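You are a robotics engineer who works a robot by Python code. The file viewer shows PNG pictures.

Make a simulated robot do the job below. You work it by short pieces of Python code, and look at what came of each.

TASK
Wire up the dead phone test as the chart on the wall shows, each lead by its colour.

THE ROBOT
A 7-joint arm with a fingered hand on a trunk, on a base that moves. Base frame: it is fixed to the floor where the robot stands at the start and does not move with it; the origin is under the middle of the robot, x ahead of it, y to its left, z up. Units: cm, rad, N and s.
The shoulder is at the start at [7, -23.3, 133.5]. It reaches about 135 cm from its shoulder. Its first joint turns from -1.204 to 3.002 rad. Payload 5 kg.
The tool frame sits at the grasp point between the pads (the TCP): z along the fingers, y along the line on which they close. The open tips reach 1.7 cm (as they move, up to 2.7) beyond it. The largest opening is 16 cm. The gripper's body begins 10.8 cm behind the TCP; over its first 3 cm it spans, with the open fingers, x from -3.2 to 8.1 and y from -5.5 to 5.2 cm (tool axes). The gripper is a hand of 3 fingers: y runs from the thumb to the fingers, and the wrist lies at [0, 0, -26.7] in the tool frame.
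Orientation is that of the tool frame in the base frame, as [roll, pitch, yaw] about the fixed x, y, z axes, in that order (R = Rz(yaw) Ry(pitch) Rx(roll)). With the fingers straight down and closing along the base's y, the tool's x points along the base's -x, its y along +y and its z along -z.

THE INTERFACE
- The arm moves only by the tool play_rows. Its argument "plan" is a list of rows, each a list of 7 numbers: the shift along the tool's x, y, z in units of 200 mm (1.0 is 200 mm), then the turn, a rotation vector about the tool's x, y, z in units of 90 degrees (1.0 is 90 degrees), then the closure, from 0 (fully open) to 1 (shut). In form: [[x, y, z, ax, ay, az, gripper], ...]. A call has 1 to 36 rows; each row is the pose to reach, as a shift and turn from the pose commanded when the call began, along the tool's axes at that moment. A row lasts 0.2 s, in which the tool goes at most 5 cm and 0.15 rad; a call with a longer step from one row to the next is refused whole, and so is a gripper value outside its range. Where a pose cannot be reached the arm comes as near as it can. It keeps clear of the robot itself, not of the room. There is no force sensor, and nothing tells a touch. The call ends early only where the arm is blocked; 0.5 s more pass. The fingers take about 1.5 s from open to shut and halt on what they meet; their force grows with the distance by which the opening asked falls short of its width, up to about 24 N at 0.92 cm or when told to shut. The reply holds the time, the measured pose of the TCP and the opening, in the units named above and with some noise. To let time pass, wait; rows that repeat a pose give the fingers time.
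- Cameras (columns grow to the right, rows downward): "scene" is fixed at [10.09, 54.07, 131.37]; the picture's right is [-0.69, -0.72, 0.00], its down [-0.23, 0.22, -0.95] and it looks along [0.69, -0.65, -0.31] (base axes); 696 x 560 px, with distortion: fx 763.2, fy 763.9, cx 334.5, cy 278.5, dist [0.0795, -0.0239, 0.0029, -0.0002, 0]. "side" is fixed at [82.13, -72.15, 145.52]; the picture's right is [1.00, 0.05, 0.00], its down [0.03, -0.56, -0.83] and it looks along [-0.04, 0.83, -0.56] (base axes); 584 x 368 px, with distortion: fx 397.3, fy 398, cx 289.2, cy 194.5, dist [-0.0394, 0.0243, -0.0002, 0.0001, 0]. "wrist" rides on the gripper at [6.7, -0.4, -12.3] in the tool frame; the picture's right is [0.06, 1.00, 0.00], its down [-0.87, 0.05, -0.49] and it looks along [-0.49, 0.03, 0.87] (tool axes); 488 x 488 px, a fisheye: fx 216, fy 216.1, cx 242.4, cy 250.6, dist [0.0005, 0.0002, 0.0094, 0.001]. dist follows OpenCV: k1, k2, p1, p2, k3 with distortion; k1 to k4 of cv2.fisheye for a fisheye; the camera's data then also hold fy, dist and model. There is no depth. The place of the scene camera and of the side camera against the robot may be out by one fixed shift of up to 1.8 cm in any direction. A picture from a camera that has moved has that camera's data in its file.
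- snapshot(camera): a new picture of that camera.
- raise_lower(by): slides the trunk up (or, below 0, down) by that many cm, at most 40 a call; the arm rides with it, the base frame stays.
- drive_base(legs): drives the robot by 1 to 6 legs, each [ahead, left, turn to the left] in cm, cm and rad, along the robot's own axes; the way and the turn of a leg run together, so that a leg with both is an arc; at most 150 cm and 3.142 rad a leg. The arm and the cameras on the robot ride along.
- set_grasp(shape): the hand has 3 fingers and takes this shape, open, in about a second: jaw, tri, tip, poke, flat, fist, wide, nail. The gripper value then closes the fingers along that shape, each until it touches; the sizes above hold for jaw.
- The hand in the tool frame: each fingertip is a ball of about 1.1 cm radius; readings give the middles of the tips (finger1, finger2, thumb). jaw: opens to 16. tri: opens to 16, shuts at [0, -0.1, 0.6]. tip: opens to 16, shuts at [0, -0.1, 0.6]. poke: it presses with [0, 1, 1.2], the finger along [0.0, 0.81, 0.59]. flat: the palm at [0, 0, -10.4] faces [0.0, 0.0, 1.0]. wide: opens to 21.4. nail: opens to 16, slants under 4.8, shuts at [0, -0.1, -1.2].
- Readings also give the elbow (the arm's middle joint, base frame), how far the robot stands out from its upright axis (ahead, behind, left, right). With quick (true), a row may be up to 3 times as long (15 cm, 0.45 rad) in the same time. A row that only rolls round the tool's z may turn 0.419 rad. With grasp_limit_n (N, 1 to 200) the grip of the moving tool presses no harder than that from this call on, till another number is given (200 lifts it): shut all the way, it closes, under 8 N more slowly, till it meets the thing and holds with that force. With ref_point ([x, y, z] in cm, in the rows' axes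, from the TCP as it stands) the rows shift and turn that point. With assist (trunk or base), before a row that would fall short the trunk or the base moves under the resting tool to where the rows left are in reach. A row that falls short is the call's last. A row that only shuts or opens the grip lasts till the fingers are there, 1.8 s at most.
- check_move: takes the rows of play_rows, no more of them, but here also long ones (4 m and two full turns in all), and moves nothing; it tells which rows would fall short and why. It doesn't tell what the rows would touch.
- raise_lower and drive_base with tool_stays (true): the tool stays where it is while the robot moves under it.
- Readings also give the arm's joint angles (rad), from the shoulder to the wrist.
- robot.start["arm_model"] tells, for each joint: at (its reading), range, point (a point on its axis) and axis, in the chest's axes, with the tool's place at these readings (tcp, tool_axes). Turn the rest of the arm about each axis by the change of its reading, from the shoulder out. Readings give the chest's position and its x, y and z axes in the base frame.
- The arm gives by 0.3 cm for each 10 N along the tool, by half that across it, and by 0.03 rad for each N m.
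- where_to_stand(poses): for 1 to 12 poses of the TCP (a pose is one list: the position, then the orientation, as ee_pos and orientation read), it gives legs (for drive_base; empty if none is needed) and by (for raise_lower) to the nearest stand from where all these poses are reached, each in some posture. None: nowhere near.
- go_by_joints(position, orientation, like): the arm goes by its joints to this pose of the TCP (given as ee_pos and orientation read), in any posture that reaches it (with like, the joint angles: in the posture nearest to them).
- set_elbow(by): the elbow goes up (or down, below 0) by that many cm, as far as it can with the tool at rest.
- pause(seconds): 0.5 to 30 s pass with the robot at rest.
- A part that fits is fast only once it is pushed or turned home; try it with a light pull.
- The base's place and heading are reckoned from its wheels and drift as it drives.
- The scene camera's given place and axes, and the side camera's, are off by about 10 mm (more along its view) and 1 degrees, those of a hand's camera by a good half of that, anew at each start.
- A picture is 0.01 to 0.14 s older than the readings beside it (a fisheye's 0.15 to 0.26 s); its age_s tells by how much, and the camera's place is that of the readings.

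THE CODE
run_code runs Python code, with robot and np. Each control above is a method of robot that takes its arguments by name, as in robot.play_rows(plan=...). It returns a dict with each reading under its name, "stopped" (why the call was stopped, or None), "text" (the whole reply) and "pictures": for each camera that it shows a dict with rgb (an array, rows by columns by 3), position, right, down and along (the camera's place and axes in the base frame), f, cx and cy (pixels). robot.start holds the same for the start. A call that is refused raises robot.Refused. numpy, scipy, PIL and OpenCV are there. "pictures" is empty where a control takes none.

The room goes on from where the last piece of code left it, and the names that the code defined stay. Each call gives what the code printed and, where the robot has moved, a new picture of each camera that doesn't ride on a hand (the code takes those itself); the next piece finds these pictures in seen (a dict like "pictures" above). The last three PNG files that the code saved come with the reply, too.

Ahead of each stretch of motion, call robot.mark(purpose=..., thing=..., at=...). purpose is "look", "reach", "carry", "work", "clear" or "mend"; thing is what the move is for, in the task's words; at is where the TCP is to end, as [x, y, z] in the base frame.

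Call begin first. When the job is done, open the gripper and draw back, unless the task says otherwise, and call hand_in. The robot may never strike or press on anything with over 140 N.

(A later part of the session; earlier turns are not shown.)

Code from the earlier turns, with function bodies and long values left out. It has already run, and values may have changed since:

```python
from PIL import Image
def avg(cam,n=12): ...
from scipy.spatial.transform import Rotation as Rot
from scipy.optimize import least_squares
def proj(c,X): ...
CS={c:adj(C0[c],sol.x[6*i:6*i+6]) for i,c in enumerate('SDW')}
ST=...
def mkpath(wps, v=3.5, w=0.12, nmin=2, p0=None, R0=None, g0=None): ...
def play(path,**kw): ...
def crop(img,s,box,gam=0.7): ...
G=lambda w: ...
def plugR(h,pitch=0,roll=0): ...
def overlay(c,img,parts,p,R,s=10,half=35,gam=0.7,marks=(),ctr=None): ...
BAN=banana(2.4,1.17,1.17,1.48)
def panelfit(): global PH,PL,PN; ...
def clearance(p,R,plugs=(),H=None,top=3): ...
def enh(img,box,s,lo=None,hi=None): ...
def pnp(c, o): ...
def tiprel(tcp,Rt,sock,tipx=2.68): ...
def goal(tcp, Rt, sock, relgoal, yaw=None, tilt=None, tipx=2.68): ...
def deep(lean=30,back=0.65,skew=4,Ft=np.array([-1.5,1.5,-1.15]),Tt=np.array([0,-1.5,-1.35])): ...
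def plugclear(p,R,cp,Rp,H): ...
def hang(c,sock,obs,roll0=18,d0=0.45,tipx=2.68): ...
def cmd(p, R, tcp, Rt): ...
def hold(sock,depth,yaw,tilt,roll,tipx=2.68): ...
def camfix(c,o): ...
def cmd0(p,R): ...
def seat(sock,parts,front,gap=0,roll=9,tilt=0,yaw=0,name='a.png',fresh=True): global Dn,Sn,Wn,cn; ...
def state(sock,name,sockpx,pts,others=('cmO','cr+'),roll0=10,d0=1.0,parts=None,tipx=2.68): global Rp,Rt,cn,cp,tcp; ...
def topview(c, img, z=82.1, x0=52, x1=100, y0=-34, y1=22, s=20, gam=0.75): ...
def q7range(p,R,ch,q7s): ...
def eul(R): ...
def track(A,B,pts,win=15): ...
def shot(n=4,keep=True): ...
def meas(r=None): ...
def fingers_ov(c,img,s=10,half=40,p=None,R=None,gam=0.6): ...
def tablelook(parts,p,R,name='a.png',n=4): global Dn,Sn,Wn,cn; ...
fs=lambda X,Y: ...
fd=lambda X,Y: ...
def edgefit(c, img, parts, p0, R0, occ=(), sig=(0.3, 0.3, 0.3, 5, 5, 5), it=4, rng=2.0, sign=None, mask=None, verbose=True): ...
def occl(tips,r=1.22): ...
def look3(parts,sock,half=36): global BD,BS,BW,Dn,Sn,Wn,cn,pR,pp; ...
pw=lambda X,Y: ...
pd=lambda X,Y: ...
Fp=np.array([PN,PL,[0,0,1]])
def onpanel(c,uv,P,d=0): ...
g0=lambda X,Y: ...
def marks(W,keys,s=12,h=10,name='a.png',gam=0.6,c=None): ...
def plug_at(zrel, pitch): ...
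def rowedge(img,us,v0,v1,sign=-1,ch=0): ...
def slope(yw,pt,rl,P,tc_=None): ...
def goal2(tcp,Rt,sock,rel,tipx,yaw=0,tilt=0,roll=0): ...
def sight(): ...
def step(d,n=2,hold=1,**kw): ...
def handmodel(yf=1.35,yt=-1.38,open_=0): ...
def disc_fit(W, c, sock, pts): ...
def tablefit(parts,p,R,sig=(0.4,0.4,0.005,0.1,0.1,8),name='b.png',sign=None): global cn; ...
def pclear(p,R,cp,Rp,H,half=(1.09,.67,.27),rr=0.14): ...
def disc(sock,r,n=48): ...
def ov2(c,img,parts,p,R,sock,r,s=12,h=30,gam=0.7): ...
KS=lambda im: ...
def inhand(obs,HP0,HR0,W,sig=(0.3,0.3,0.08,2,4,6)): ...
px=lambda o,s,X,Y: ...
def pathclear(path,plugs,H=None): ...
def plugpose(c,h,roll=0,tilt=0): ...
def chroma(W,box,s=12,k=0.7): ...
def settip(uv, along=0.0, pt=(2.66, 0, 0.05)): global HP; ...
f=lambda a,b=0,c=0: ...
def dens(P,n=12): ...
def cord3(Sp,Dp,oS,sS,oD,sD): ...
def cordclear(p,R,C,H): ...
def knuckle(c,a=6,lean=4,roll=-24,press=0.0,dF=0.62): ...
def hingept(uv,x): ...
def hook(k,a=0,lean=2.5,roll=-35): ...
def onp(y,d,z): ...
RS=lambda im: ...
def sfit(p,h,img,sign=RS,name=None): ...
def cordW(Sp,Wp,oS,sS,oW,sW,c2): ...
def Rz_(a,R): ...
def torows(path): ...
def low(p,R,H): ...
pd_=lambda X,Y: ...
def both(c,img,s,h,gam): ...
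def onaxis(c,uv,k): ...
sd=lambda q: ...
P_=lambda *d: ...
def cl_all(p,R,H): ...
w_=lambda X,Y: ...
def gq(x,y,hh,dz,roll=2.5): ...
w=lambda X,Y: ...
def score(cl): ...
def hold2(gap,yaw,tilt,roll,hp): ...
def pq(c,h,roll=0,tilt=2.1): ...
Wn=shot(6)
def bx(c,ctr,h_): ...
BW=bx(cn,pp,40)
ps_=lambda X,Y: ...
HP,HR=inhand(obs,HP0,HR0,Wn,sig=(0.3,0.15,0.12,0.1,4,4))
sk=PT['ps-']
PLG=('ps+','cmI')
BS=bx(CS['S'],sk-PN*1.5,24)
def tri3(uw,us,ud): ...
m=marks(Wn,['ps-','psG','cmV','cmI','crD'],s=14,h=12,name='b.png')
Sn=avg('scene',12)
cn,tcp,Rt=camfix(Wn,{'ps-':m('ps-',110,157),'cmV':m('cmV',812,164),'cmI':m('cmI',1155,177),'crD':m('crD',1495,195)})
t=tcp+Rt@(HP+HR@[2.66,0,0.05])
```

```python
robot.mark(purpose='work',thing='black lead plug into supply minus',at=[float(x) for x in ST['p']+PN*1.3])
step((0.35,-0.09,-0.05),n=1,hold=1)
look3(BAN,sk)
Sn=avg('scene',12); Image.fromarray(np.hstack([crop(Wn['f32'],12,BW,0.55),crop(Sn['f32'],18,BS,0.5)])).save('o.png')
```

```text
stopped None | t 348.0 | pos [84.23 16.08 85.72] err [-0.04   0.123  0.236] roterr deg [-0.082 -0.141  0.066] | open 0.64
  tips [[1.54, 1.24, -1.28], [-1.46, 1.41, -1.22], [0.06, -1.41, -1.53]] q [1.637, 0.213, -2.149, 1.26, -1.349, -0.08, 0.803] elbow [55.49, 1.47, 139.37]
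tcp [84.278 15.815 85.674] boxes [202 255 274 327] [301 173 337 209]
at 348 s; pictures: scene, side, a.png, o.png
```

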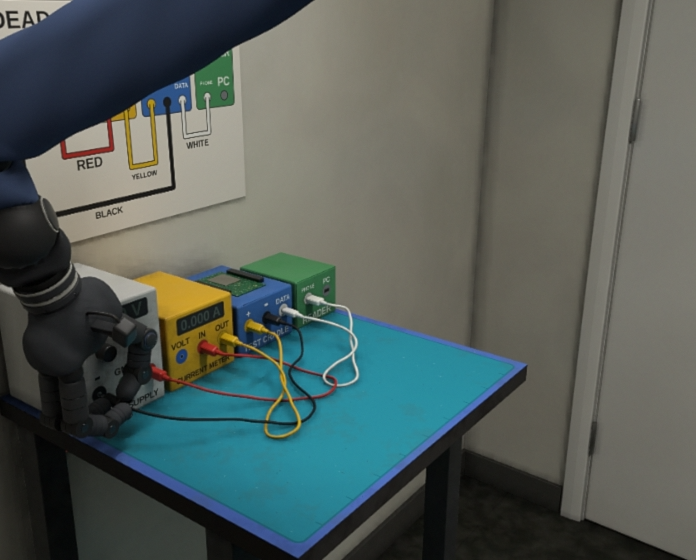

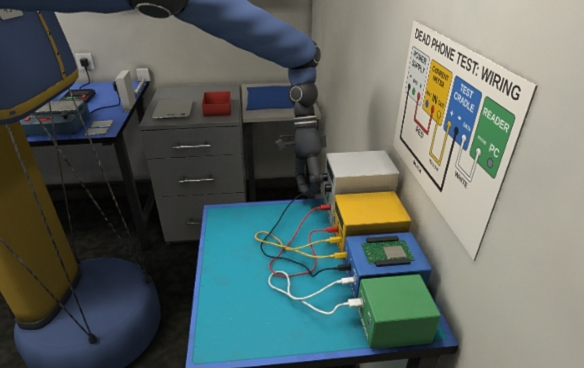

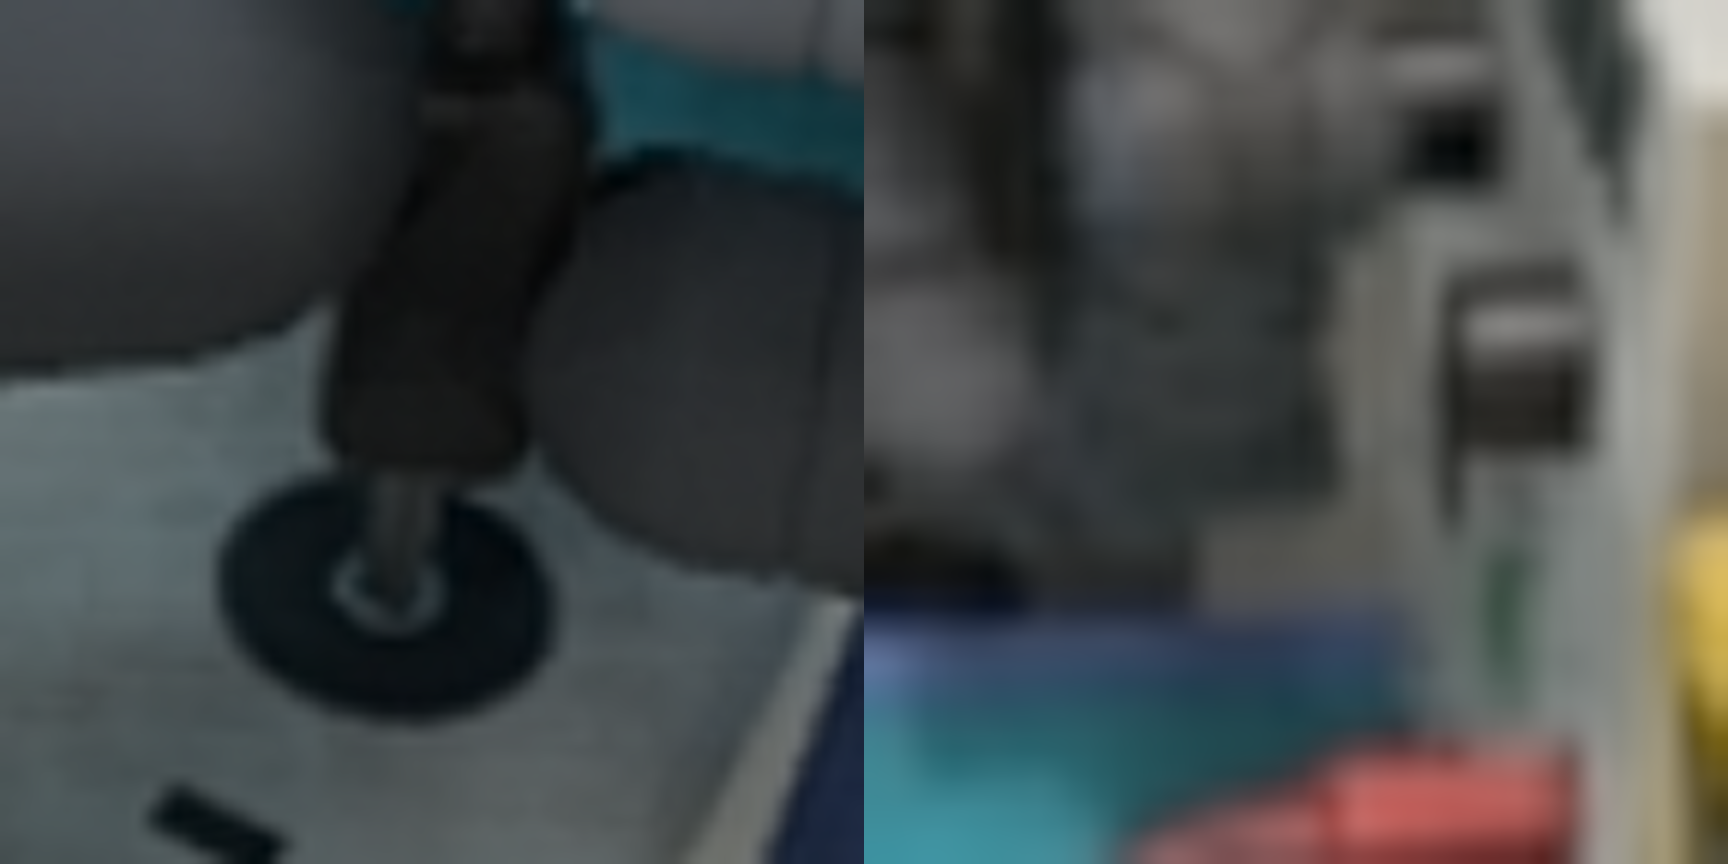

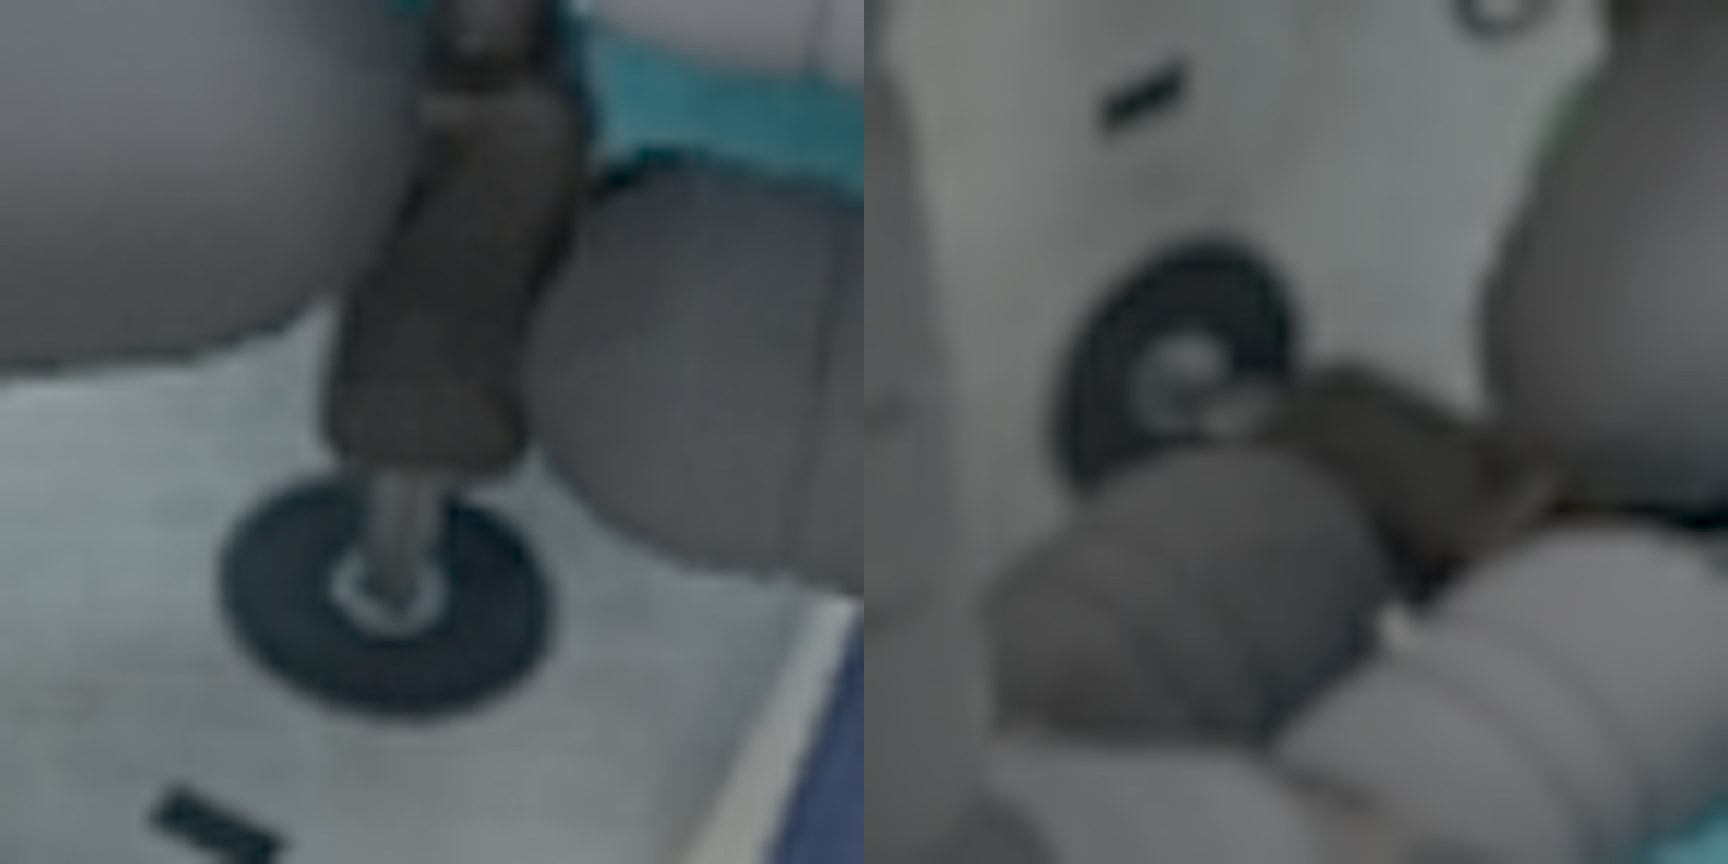

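```python
p0=ST['p'].copy(); R0=ST['R'].copy()
play([(p0+PN*0.25,R0,G(0.05)),(p0+PN*0.55,R0,1.0),(p0+PN*0.85,R0,1.0),(p0+PN*1.05,R0,1.0),(p0+PN*1.05,R0,1.0)],grasp_limit_n=24)
look3(BAN,sk); m=marks(Wn,['ps-','psG','cmV','cmI','crD'],s=14,h=12,name='b.png')
Sn=avg('scene',12); Image.fromarray(np.hstack([crop(Wn['f32'],12,BW,0.55),crop(Sn['f32'],18,BS,0.5)])).save('o.png')
```

```text
stopped None | t 349.5 | pos [84.79 15.96 85.64] err [-0.518 -0.156  0.156] roterr deg [-0.052 -0.252  0.066] | open 0.46
  tips [[1.49, 1.08, -1.29], [-1.46, 1.41, -1.22], [-0.04, -1.31, -1.47]] q [1.63, 0.202, -2.149, 1.23, -1.347, -0.075, 0.784] elbow [55.79, 1.72, 138.82]
tcp [84.906 15.974 85.67 ] boxes [202 251 274 323] [302 173 338 209]
at 350 s; pictures: scene, side, a.png, b.png, o.png
```

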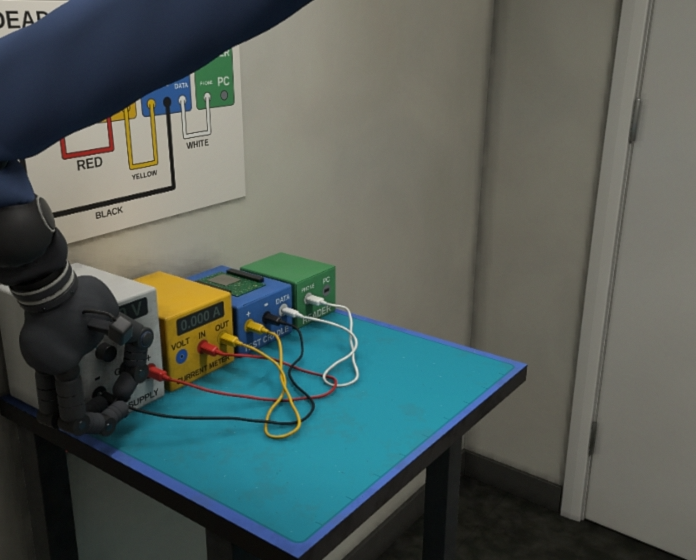

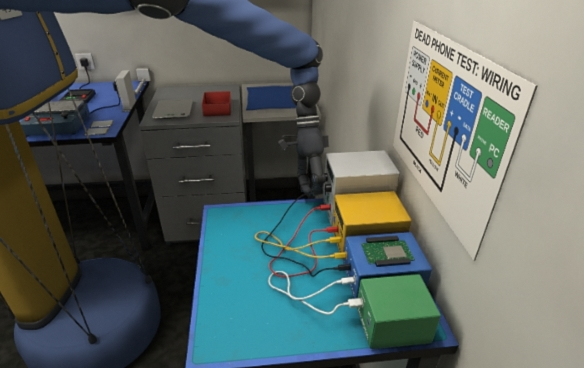

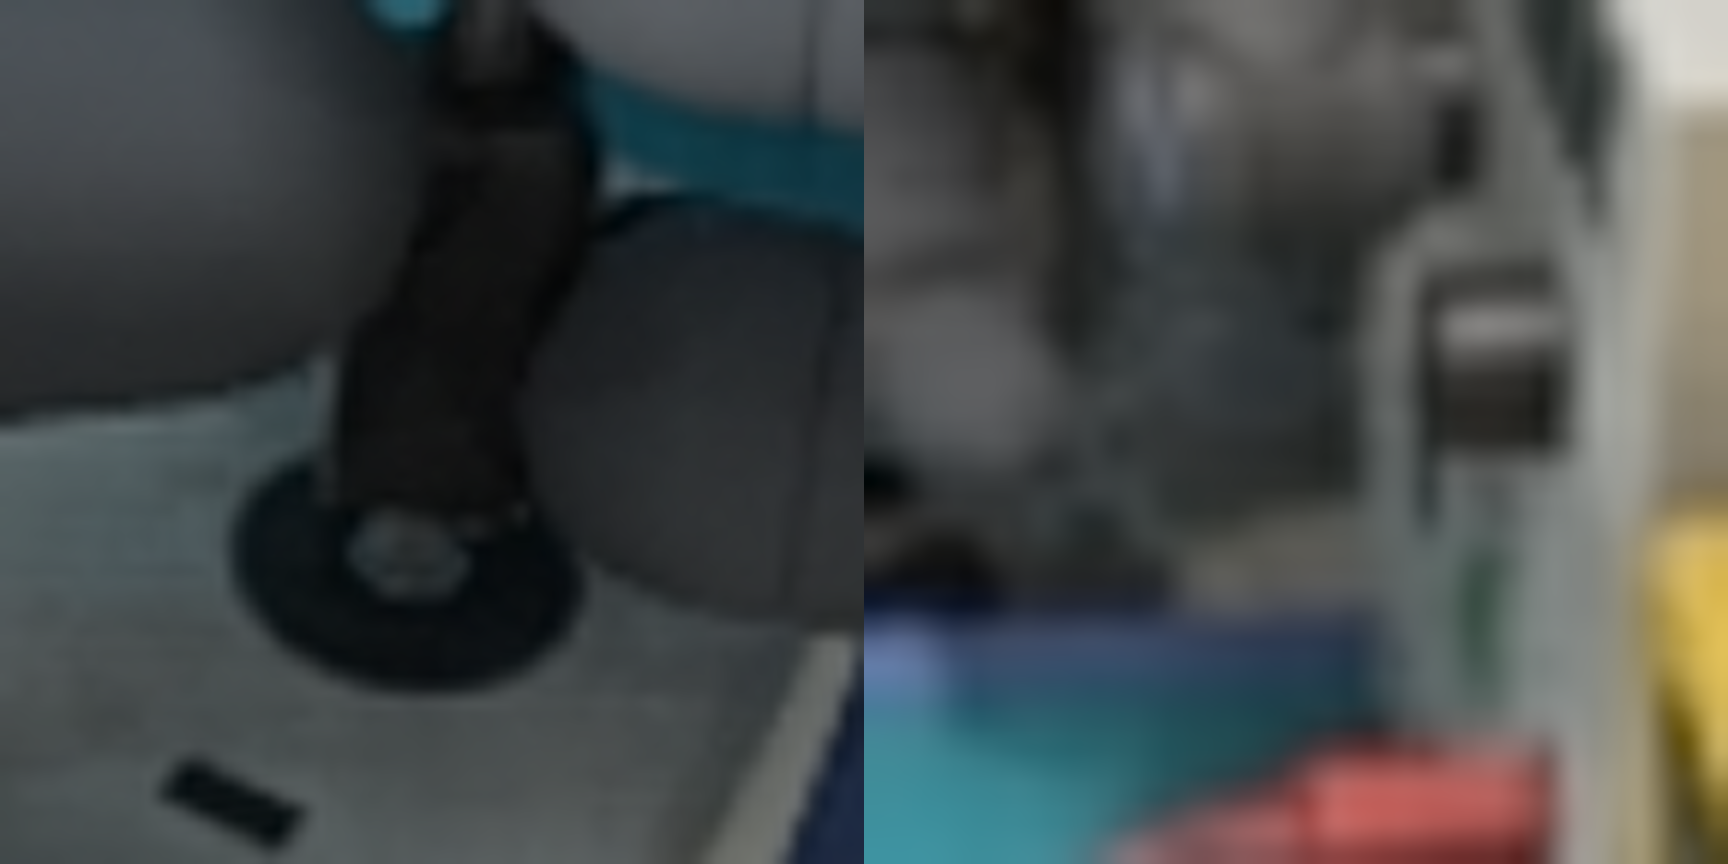

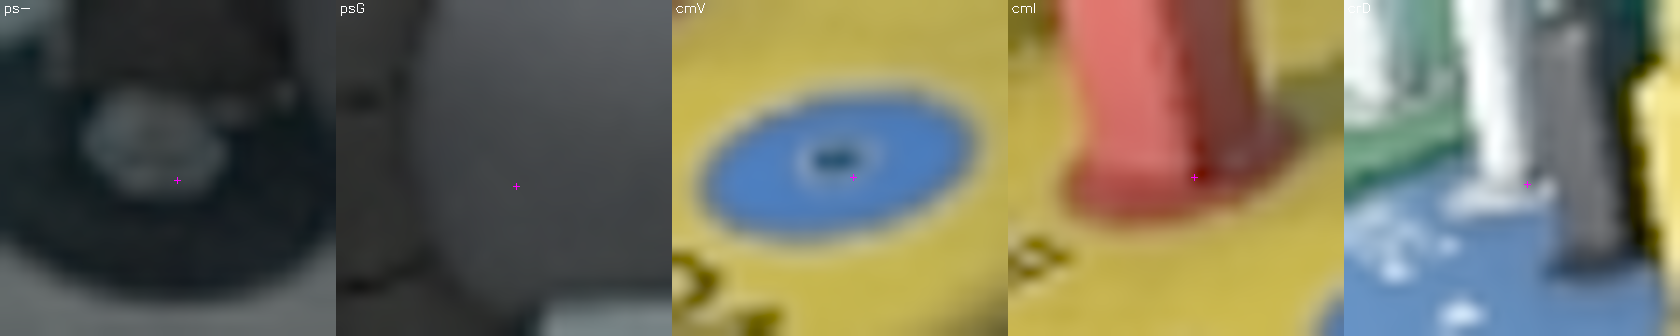

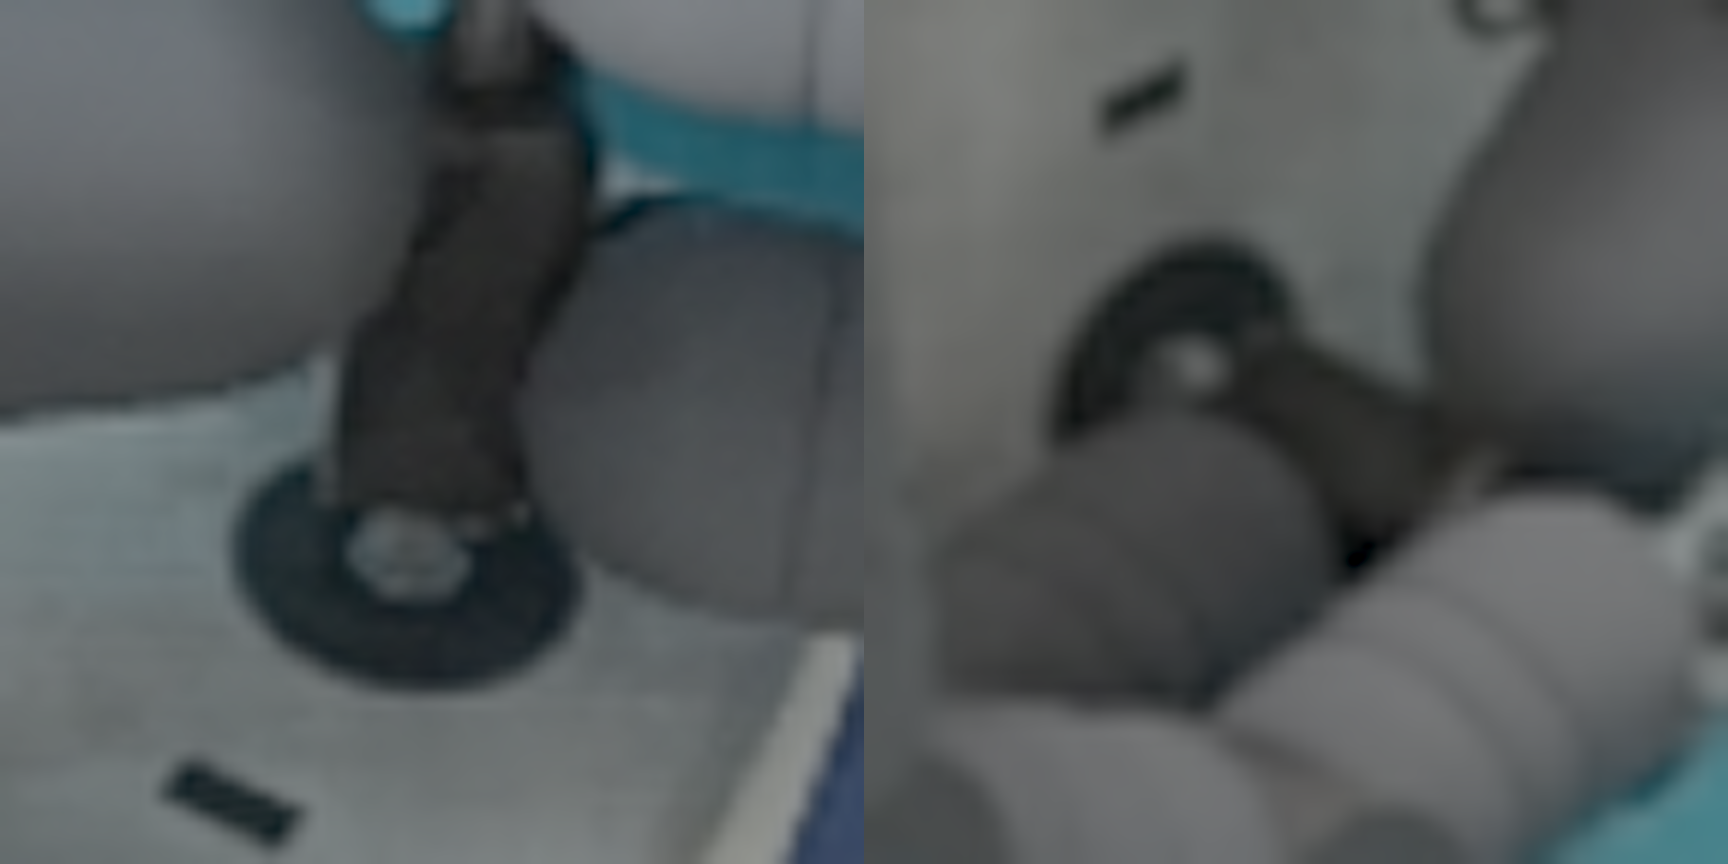

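```python
cn,tcp,Rt=camfix(Wn,{'ps-':m('ps-',155,146),'cmV':m('cmV',838,163),'cmI':m('cmI',1178,170),'crD':m('crD',1502,190)})
HP=np.array([-1.24,-0.02,-0.58])
rel=tiprel(tcp,Rt,sk); print(Fp@(tcp-ST['p']))
ims=[overlay(cn,Wn['f32'],BAN[:1],sk-PN*(1.2+gp),plugR(PH,0,-26),14,30,gam=0.5,marks=[sk],ctr=sk-PN*1.6) for gp in(0.65,0.85)]
Image.fromarray(np.hstack(ims)).save('a.png')
gap=0.78
print('no regrip',clearance(tcp+PN*(gap+0.1),Rt,plugs=PLG,H=handmodel(open_=0.05),top=4))
hp2=np.array([-1.66,-0.13,-0.53])
for yaw,tilt,roll in[(1,3,-26.5),(2,4,-27),(2,3,-27),(1.5,4,-26.5),(2,5,-27.5)]:
    pa,Ra=hold2(gap,yaw,tilt,roll,hp2)
    print(yaw,tilt,roll,clearance(pa+PN*(gap+0.1),Ra,plugs=PLG,H=handmodel(open_=0.05),top=5),clearance(pa,Ra,plugs=PLG,H=handmodel(open_=0.4),top=1))
print('open now',clearance(tcp,Rt,plugs=PLG,H=handmodel(open_=0.35),top=3))
```

```text
shift [0.061 0.169 0.032] res [ 0.1  1.1 -0.7  0.4 -0.2 -0.5  2.1 -1.3]
tip rel (in,left,up) [ 0.746 -0.101 -0.01 ] yaw 0.1 tilt 2.6
[-0.333  0.078  0.218]
no regrip [(-0.19, 'Fdist', 'ps'), (0.13, 'Tprox', 'ps'), (0.24, 'palm', 'ps'), (0.26, 'Tmid', 'knR')]
1 3 -26.5 [(0.31, 'Fdist', 'ps'), (0.58, 'Tprox', 'ps'), (0.59, 'Tmid', 'knL'), (0.66, 'Tmid', 'knR'), (0.68, 'palm', 'ps')] [(0.89, 'Tprox', 'knR')]
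2 4 -27 [(0.34, 'Fdist', 'ps'), (0.59, 'Tmid', 'knL'), (0.63, 'Tprox', 'ps'), (0.69, 'Tmid', 'knR'), (0.79, 'Tprox', 'knL')] [(0.97, 'Tprox', 'knR')]
2 3 -27 [(0.34, 'Fdist', 'ps'), (0.5, 'Tprox', 'ps'), (0.53, 'Tmid', 'knL'), (0.64, 'Tmid', 'knR'), (0.69, 'palm', 'ps')] [(0.93, 'Tprox', 'knR')]
1.5 4 -26.5 [(0.33, 'Fdist', 'ps'), (0.63, 'Tmid', 'knL'), (0.66, 'Tprox', 'ps'), (0.68, 'Tmid', 'knR'), (0.82, 'Tprox', 'knL')] [(0.93, 'Tprox', 'knR')]
2 5 -27.5 [(0.34, 'Fdist', 'ps'), (0.62, 'Tmid', 'knL'), (0.75, 'Tprox', 'ps'), (0.77, 'Tprox', 'knL'), (0.78, 'Tmid', 'knR')] [(1.09, 'Tprox', 'knR')]
open now [(0.56, 'Tprox', 'knR'), (0.68, 'Tmid', 'knR'), (0.72, 'Fdist', 'ps')]
at 350 s; pictures: a.png
```

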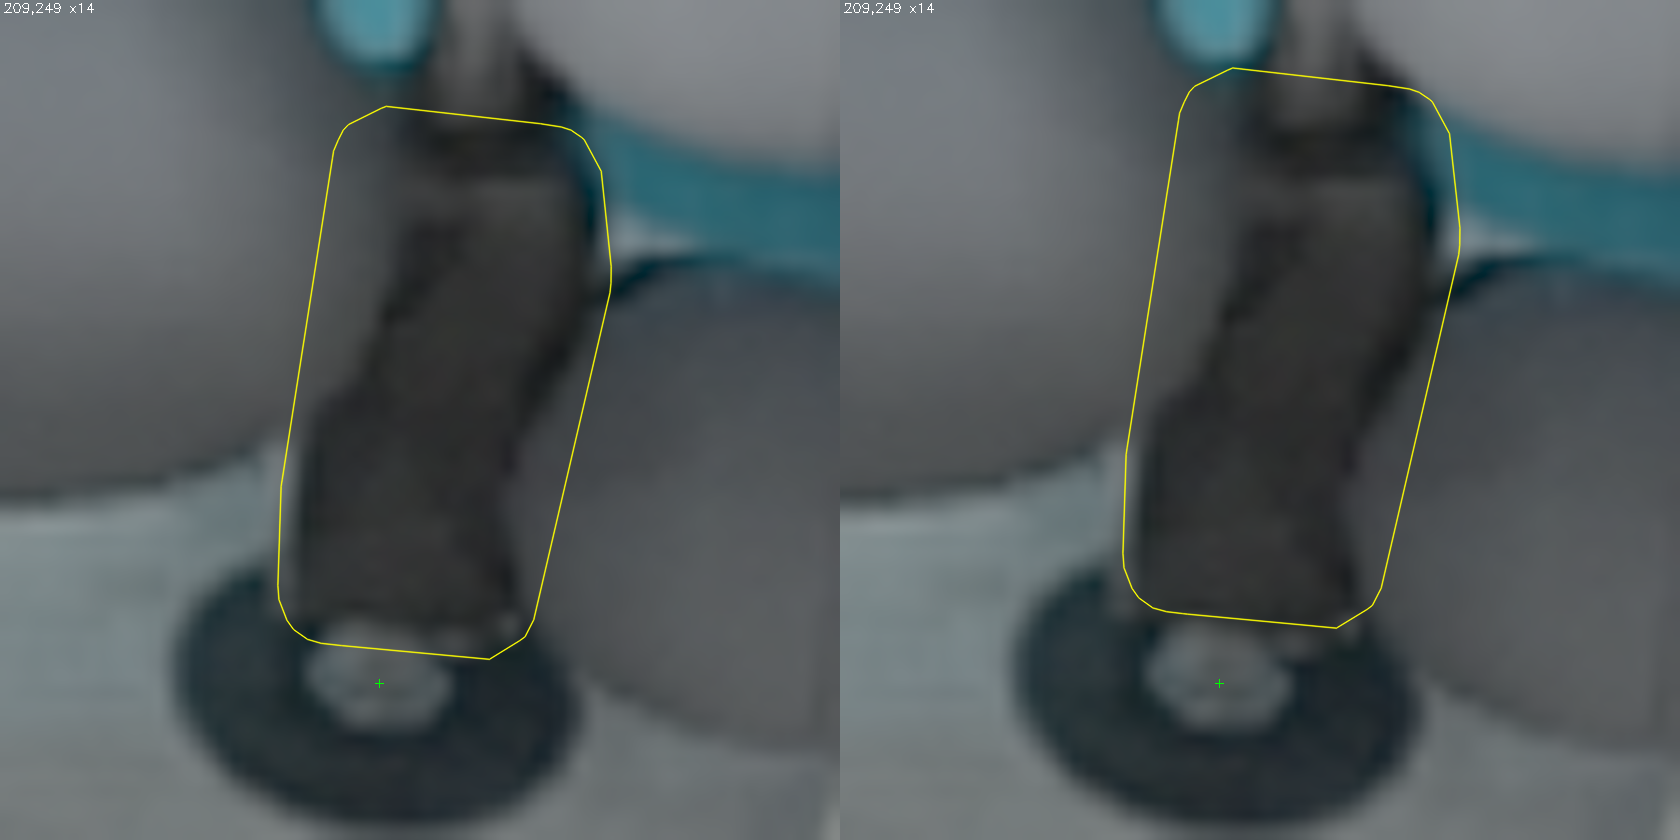

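```python
step((0.27,0,0),n=1,hold=1)
look3(BAN,sk); m=marks(Wn,['ps-','psG','cmV','cmI','crD'],s=14,h=12,name='b.png')
```

```text
stopped None | t 350.0 | pos [84.99 16.06 85.79] err [-0.585 -0.097  0.306] roterr deg [-0.137 -0.156  0.294] | open 0.46
  tips [[1.49, 1.08, -1.29], [-1.46, 1.41, -1.22], [-0.04, -1.31, -1.47]] q [1.628, 0.201, -2.149, 1.223, -1.346, -0.073, 0.78] elbow [55.96, 2.07, 138.86]
tcp [85.06  15.968 85.685] boxes [202 250 274 322] [303 173 339 209]
at 350 s; pictures: scene, side, a.png, o.png, b.png
```

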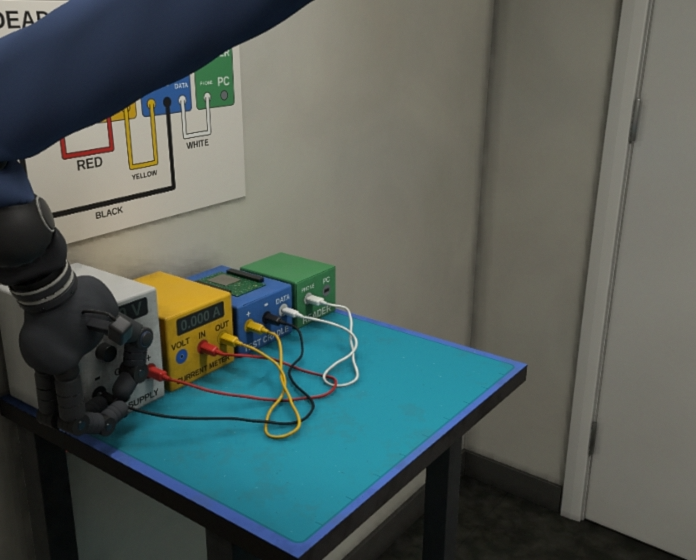

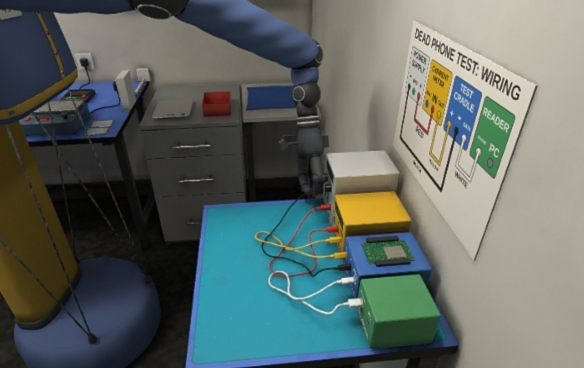

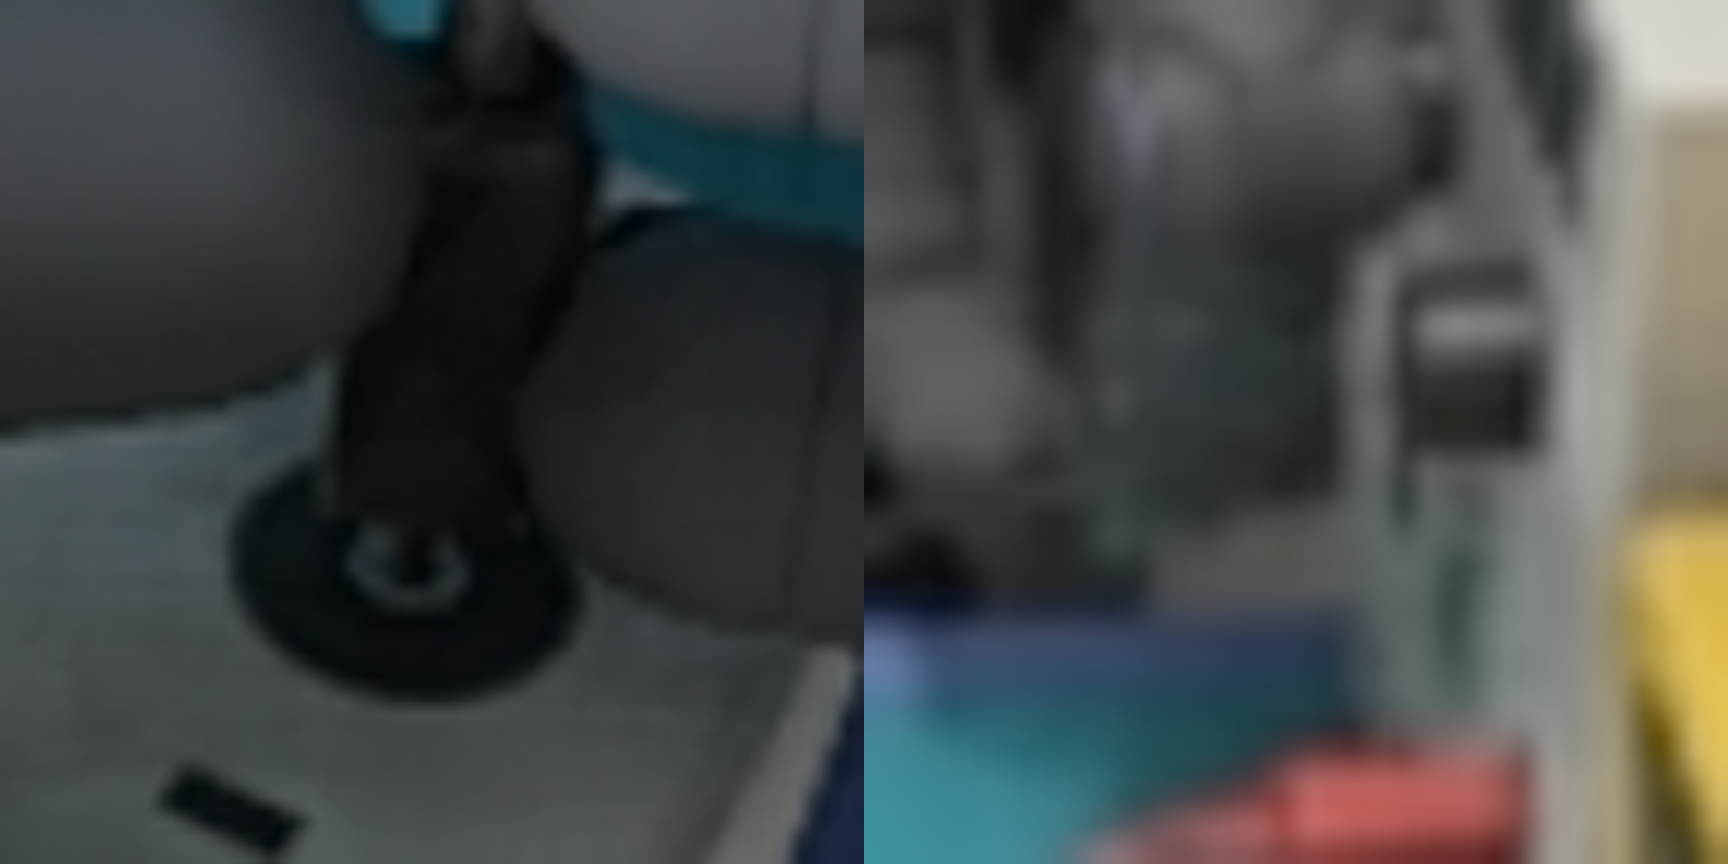

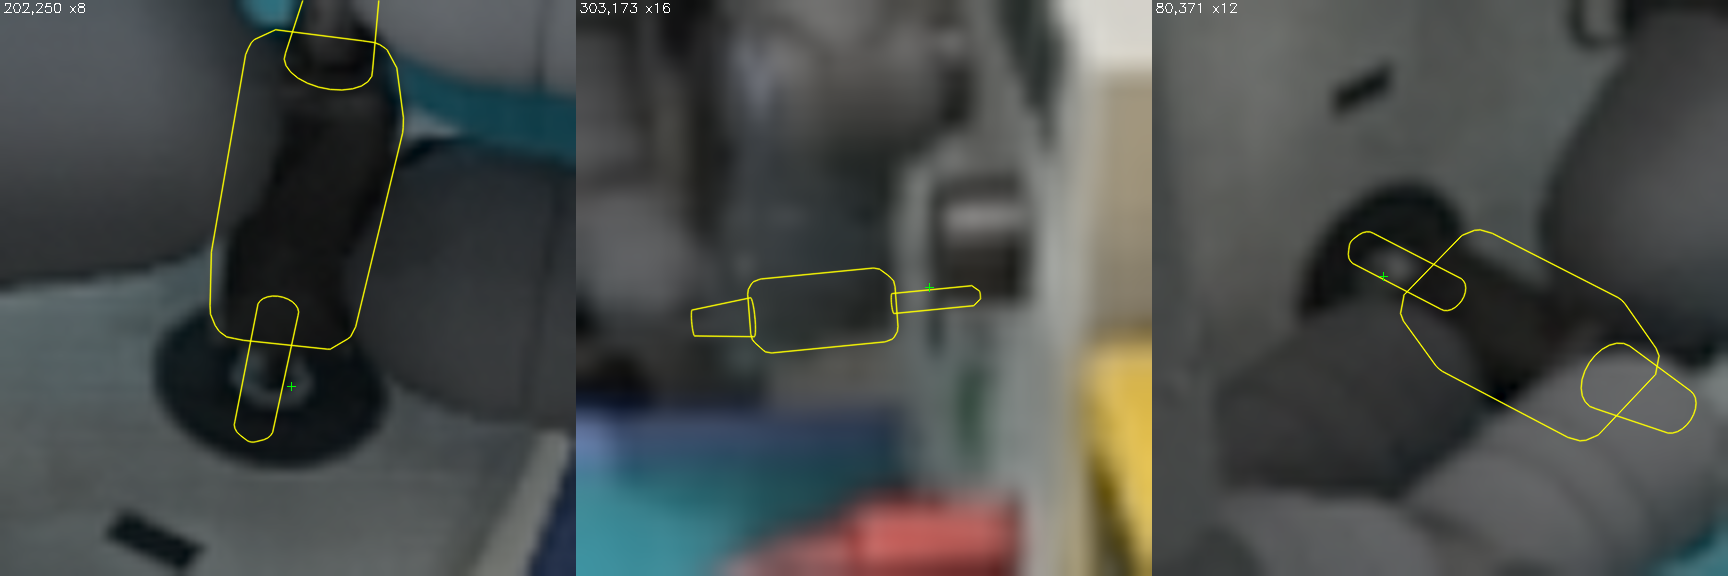

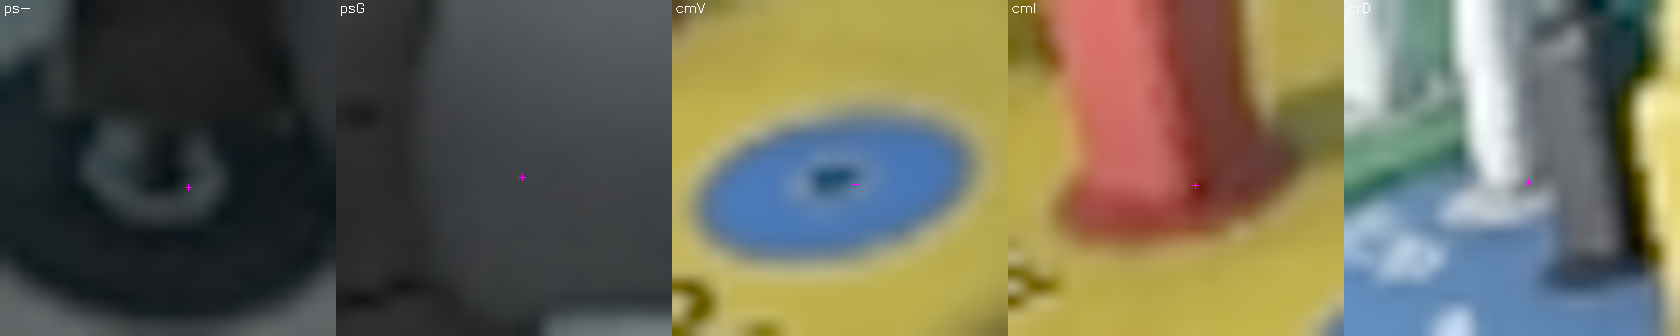

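```python
cn,tcp,Rt=camfix(Wn,{'ps-':m('ps-',154,172),'cmV':m('cmV',834,185),'cmI':m('cmI',1176,187),'crD':m('crD',1499,198)})
rel=tiprel(tcp,Rt,sk); gap=0.75; hp2=np.array([-1.68,-0.13,-0.53])
pa,Ra=hold2(gap,1.5,4,-26.5,hp2)
lag=-(Fp@(tcp-ST['p']))[0]-0.04; pc,Rc=cmd(pa,Ra,tcp,Rt); pc=pc-PN*lag
print('lag',lag,'move',Fp@(pc-(ST['p']-PN*lag)),np.degrees(Rot.from_matrix(ST['R'].T@Rc).as_rotvec()))
assert 0.3<lag<0.7 and np.linalg.norm(pc-(ST['p']-PN*lag))<0.7
robot.mark(purpose='reach',thing='black lead plug at supply minus (grip further back)',at=[float(x) for x in pc])
p0=ST['p'].copy(); R0=ST['R'].copy(); pu=p0-PN*lag
play([(p0-PN*lag*0.6,R0,1.0),(pu,R0,1.0),(pu,R0,G(1.0))]+mkpath([(pc,Rc,G(1.0))],p0=pu,R0=R0,g0=G(1.0),nmin=2)+[(pc,Rc,G(1.0))],grasp_limit_n=16)
HP=hp2.copy()
look3(BAN,sk); m=marks(Wn,['ps-','psG','cmV','cmI','crD'],s=14,h=12,name='b.png')
```

```text
shift [-0.024  0.17  -0.025] res [ 0.4  0.8 -0.8 -0.  -0.6  0.2  2.4 -1.6]
tip rel (in,left,up) [ 0.815 -0.113 -0.055] yaw 0.1 tilt 2.5
lag 0.49453900525930133 move [-0.516  0.146  0.128] [ 0.309 -1.91  -0.671]
stopped None | t 351.8 | pos [84.6  16.12 85.83] err [ 0.046 -0.028  0.218] roterr deg [0.148 0.076 0.162] | open 1.02
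  tips [[1.56, 1.6, -1.2], [-1.53, 1.64, -1.24], [0.0, -1.71, -1.2]] q [1.641, 0.223, -2.145, 1.285, -1.332, -0.11, 0.799] elbow [55.66, 0.77, 139.13]
tcp [84.472 16.014 85.783] boxes [200 254 272 326] [302 172 338 208]
at 352 s; pictures: scene, side, a.png, o.png, b.png
```

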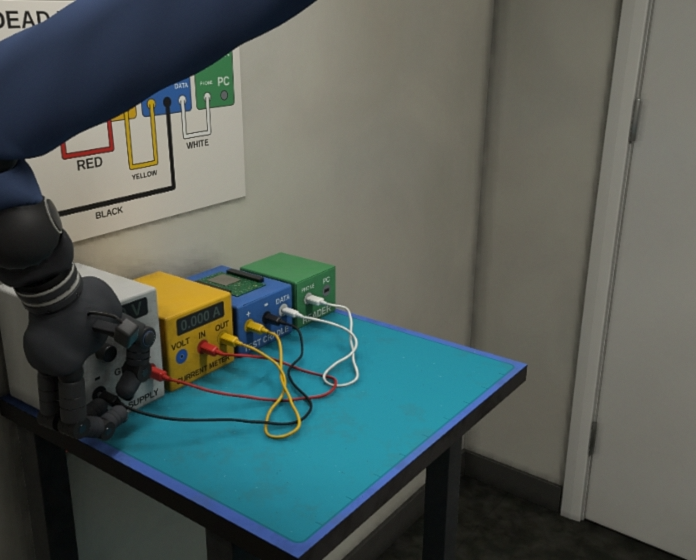

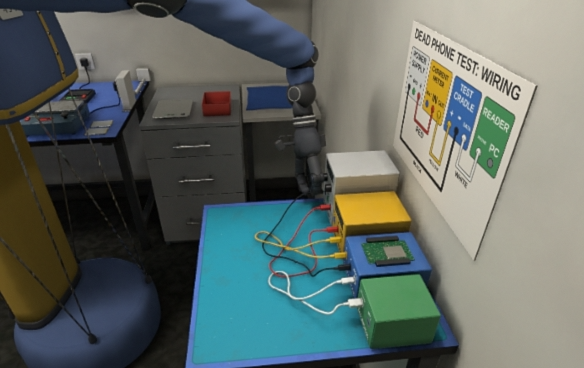

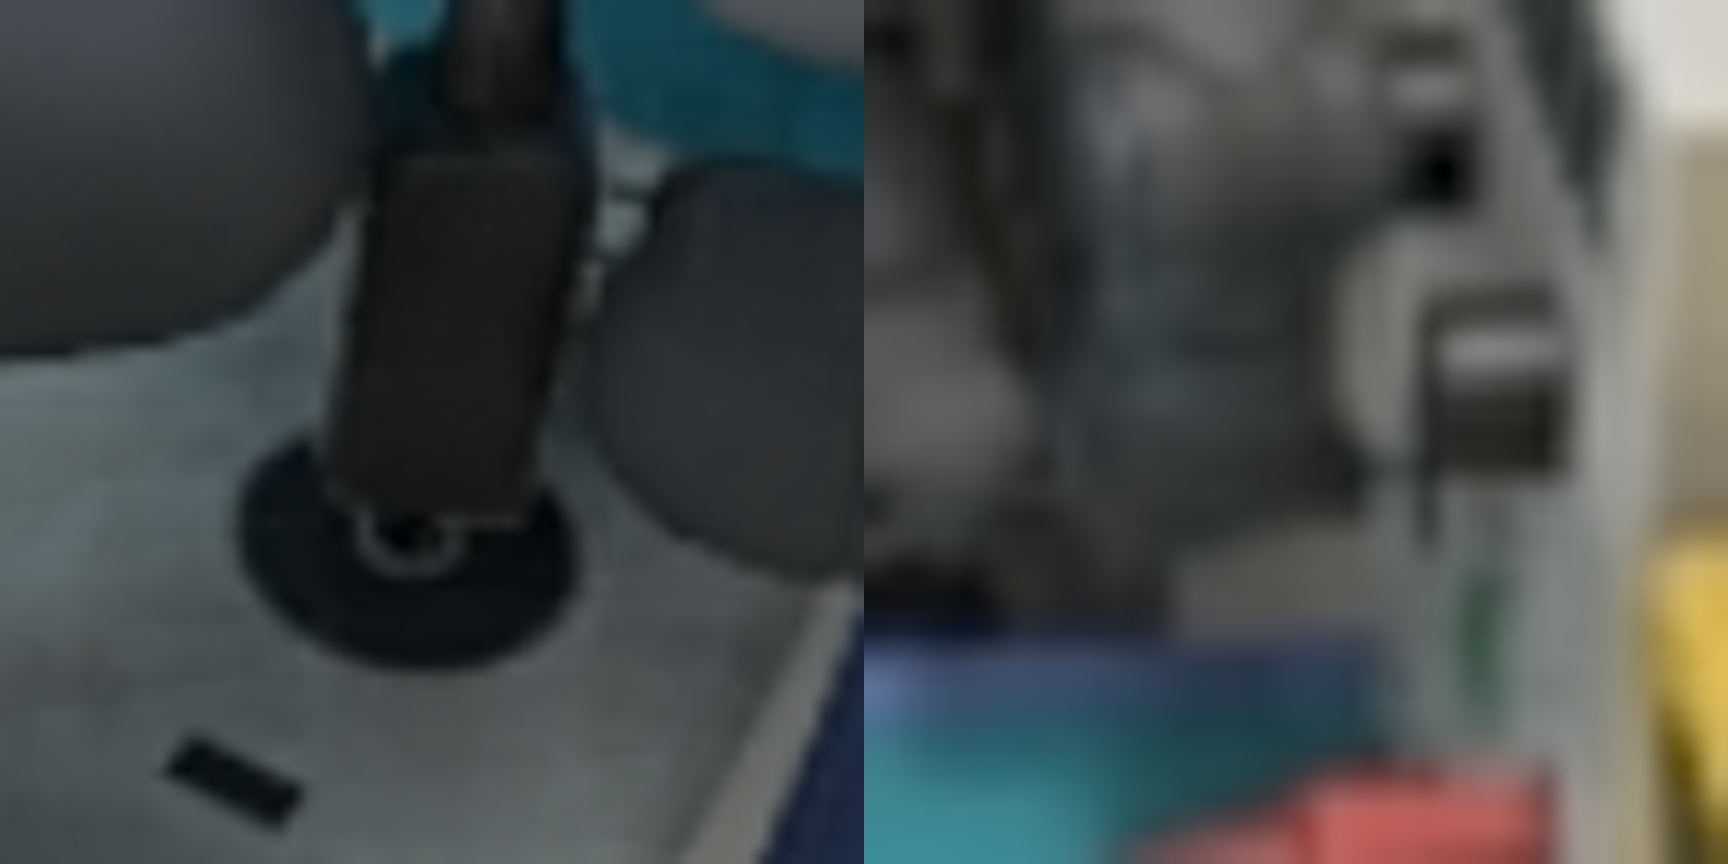

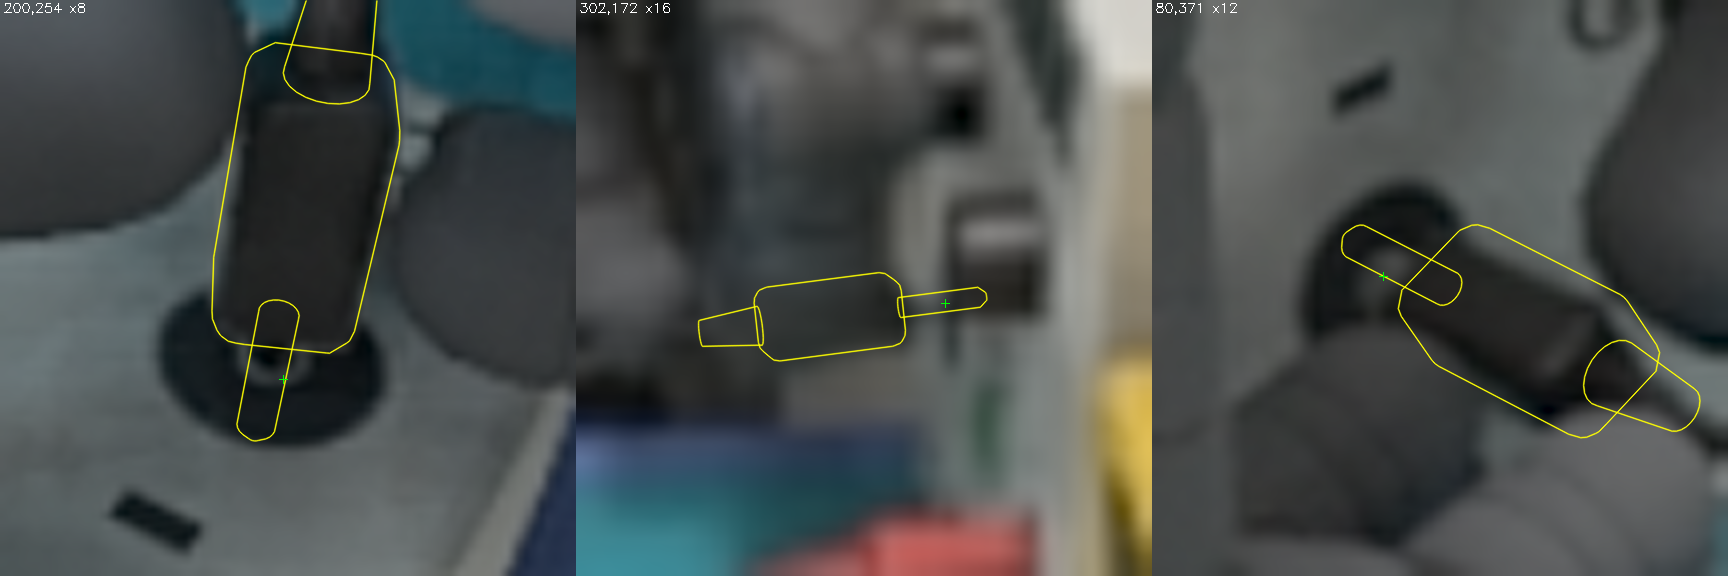

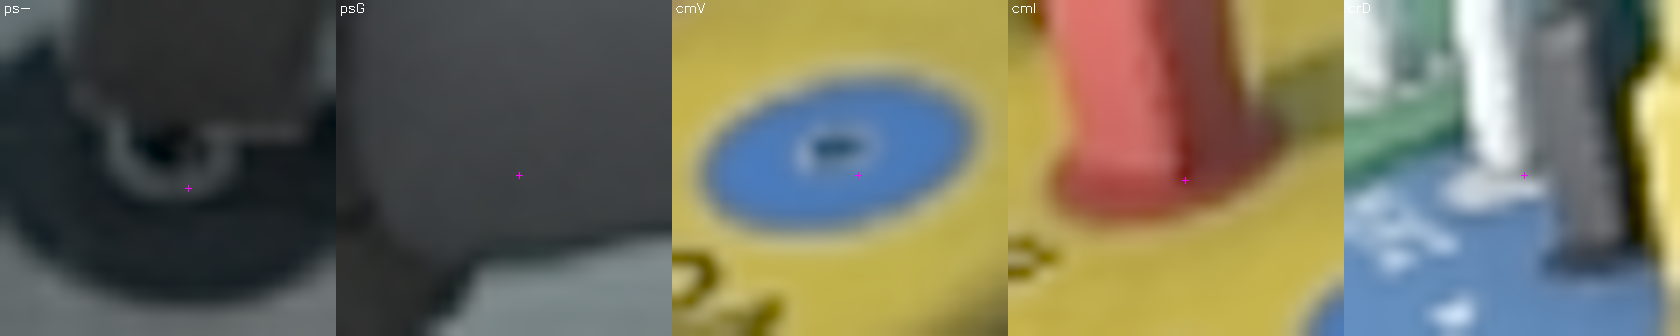

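```python
cn,tcp,Rt=camfix(Wn,{'ps-':m('ps-',170,151),'cmV':m('cmV',838,153),'cmI':m('cmI',1168,167),'crD':m('crD',1502,184)})
cp=sk-PN*(1.2+0.72); print('plug centre in tool',Rt.T@(cp-tcp)); cl=clearance(tcp+PN*0.9,Rt,plugs=PLG,H=handmodel(open_=0.05),top=5); print(cl)
assert min(c[0] for c in cl if c[2].startswith('kn'))>0.3
robot.mark(purpose='work',thing='black lead plug into supply minus',at=[float(x) for x in ST['p']+PN*0.75])
p0=ST['p'].copy(); R0=ST['R'].copy(); dl=-PL*0.05
play([(p0+dl,R0,G(0.5)),(p0+dl,R0,1.0),(p0+dl,R0,1.0)]+[(p0+dl+PN*d,R0,1.0) for d in(0.25,0.6,0.95,1.1,1.1)],grasp_limit_n=24)
look3(BAN,sk); m=marks(Wn,['ps-','psG','cmV','cmI','crD'],s=14,h=12,name='b.png')
Sn=avg('scene',12); Image.fromarray(np.hstack([crop(Wn['f32'],12,BW,0.5),crop(Sn['f32'],18,BS,0.5)])).save('o.png')
```

```text
shift [0.112 0.175 0.023] res [-0.2  0.8  0.2  1.2 -0.3  0.1  1.5 -2.6]
plug centre in tool [-1.636 -0.09  -0.534]
[(0.22, 'Fdist', 'ps'), (0.54, 'Tprox', 'ps'), (0.56, 'Tmid', 'knR'), (0.61, 'Tmid', 'knL'), (0.74, 'palm', 'ps')]
stopped None | t 353.7 | pos [85.26 16.09 85.83] err [-0.388 -0.176  0.218] roterr deg [0.115 0.186 0.219] | open 0.45
  tips [[1.53, 1.04, -1.5], [-1.44, 1.49, -1.21], [-0.02, -1.32, -1.4]] q [1.635, 0.215, -2.145, 1.257, -1.33, -0.105, 0.778] elbow [55.87, 1.16, 139.05]
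tcp [85.241 15.965 85.846] boxes [202 250 274 322] [304 172 340 208]
at 354 s; pictures: scene, side, a.png, b.png, o.png
```

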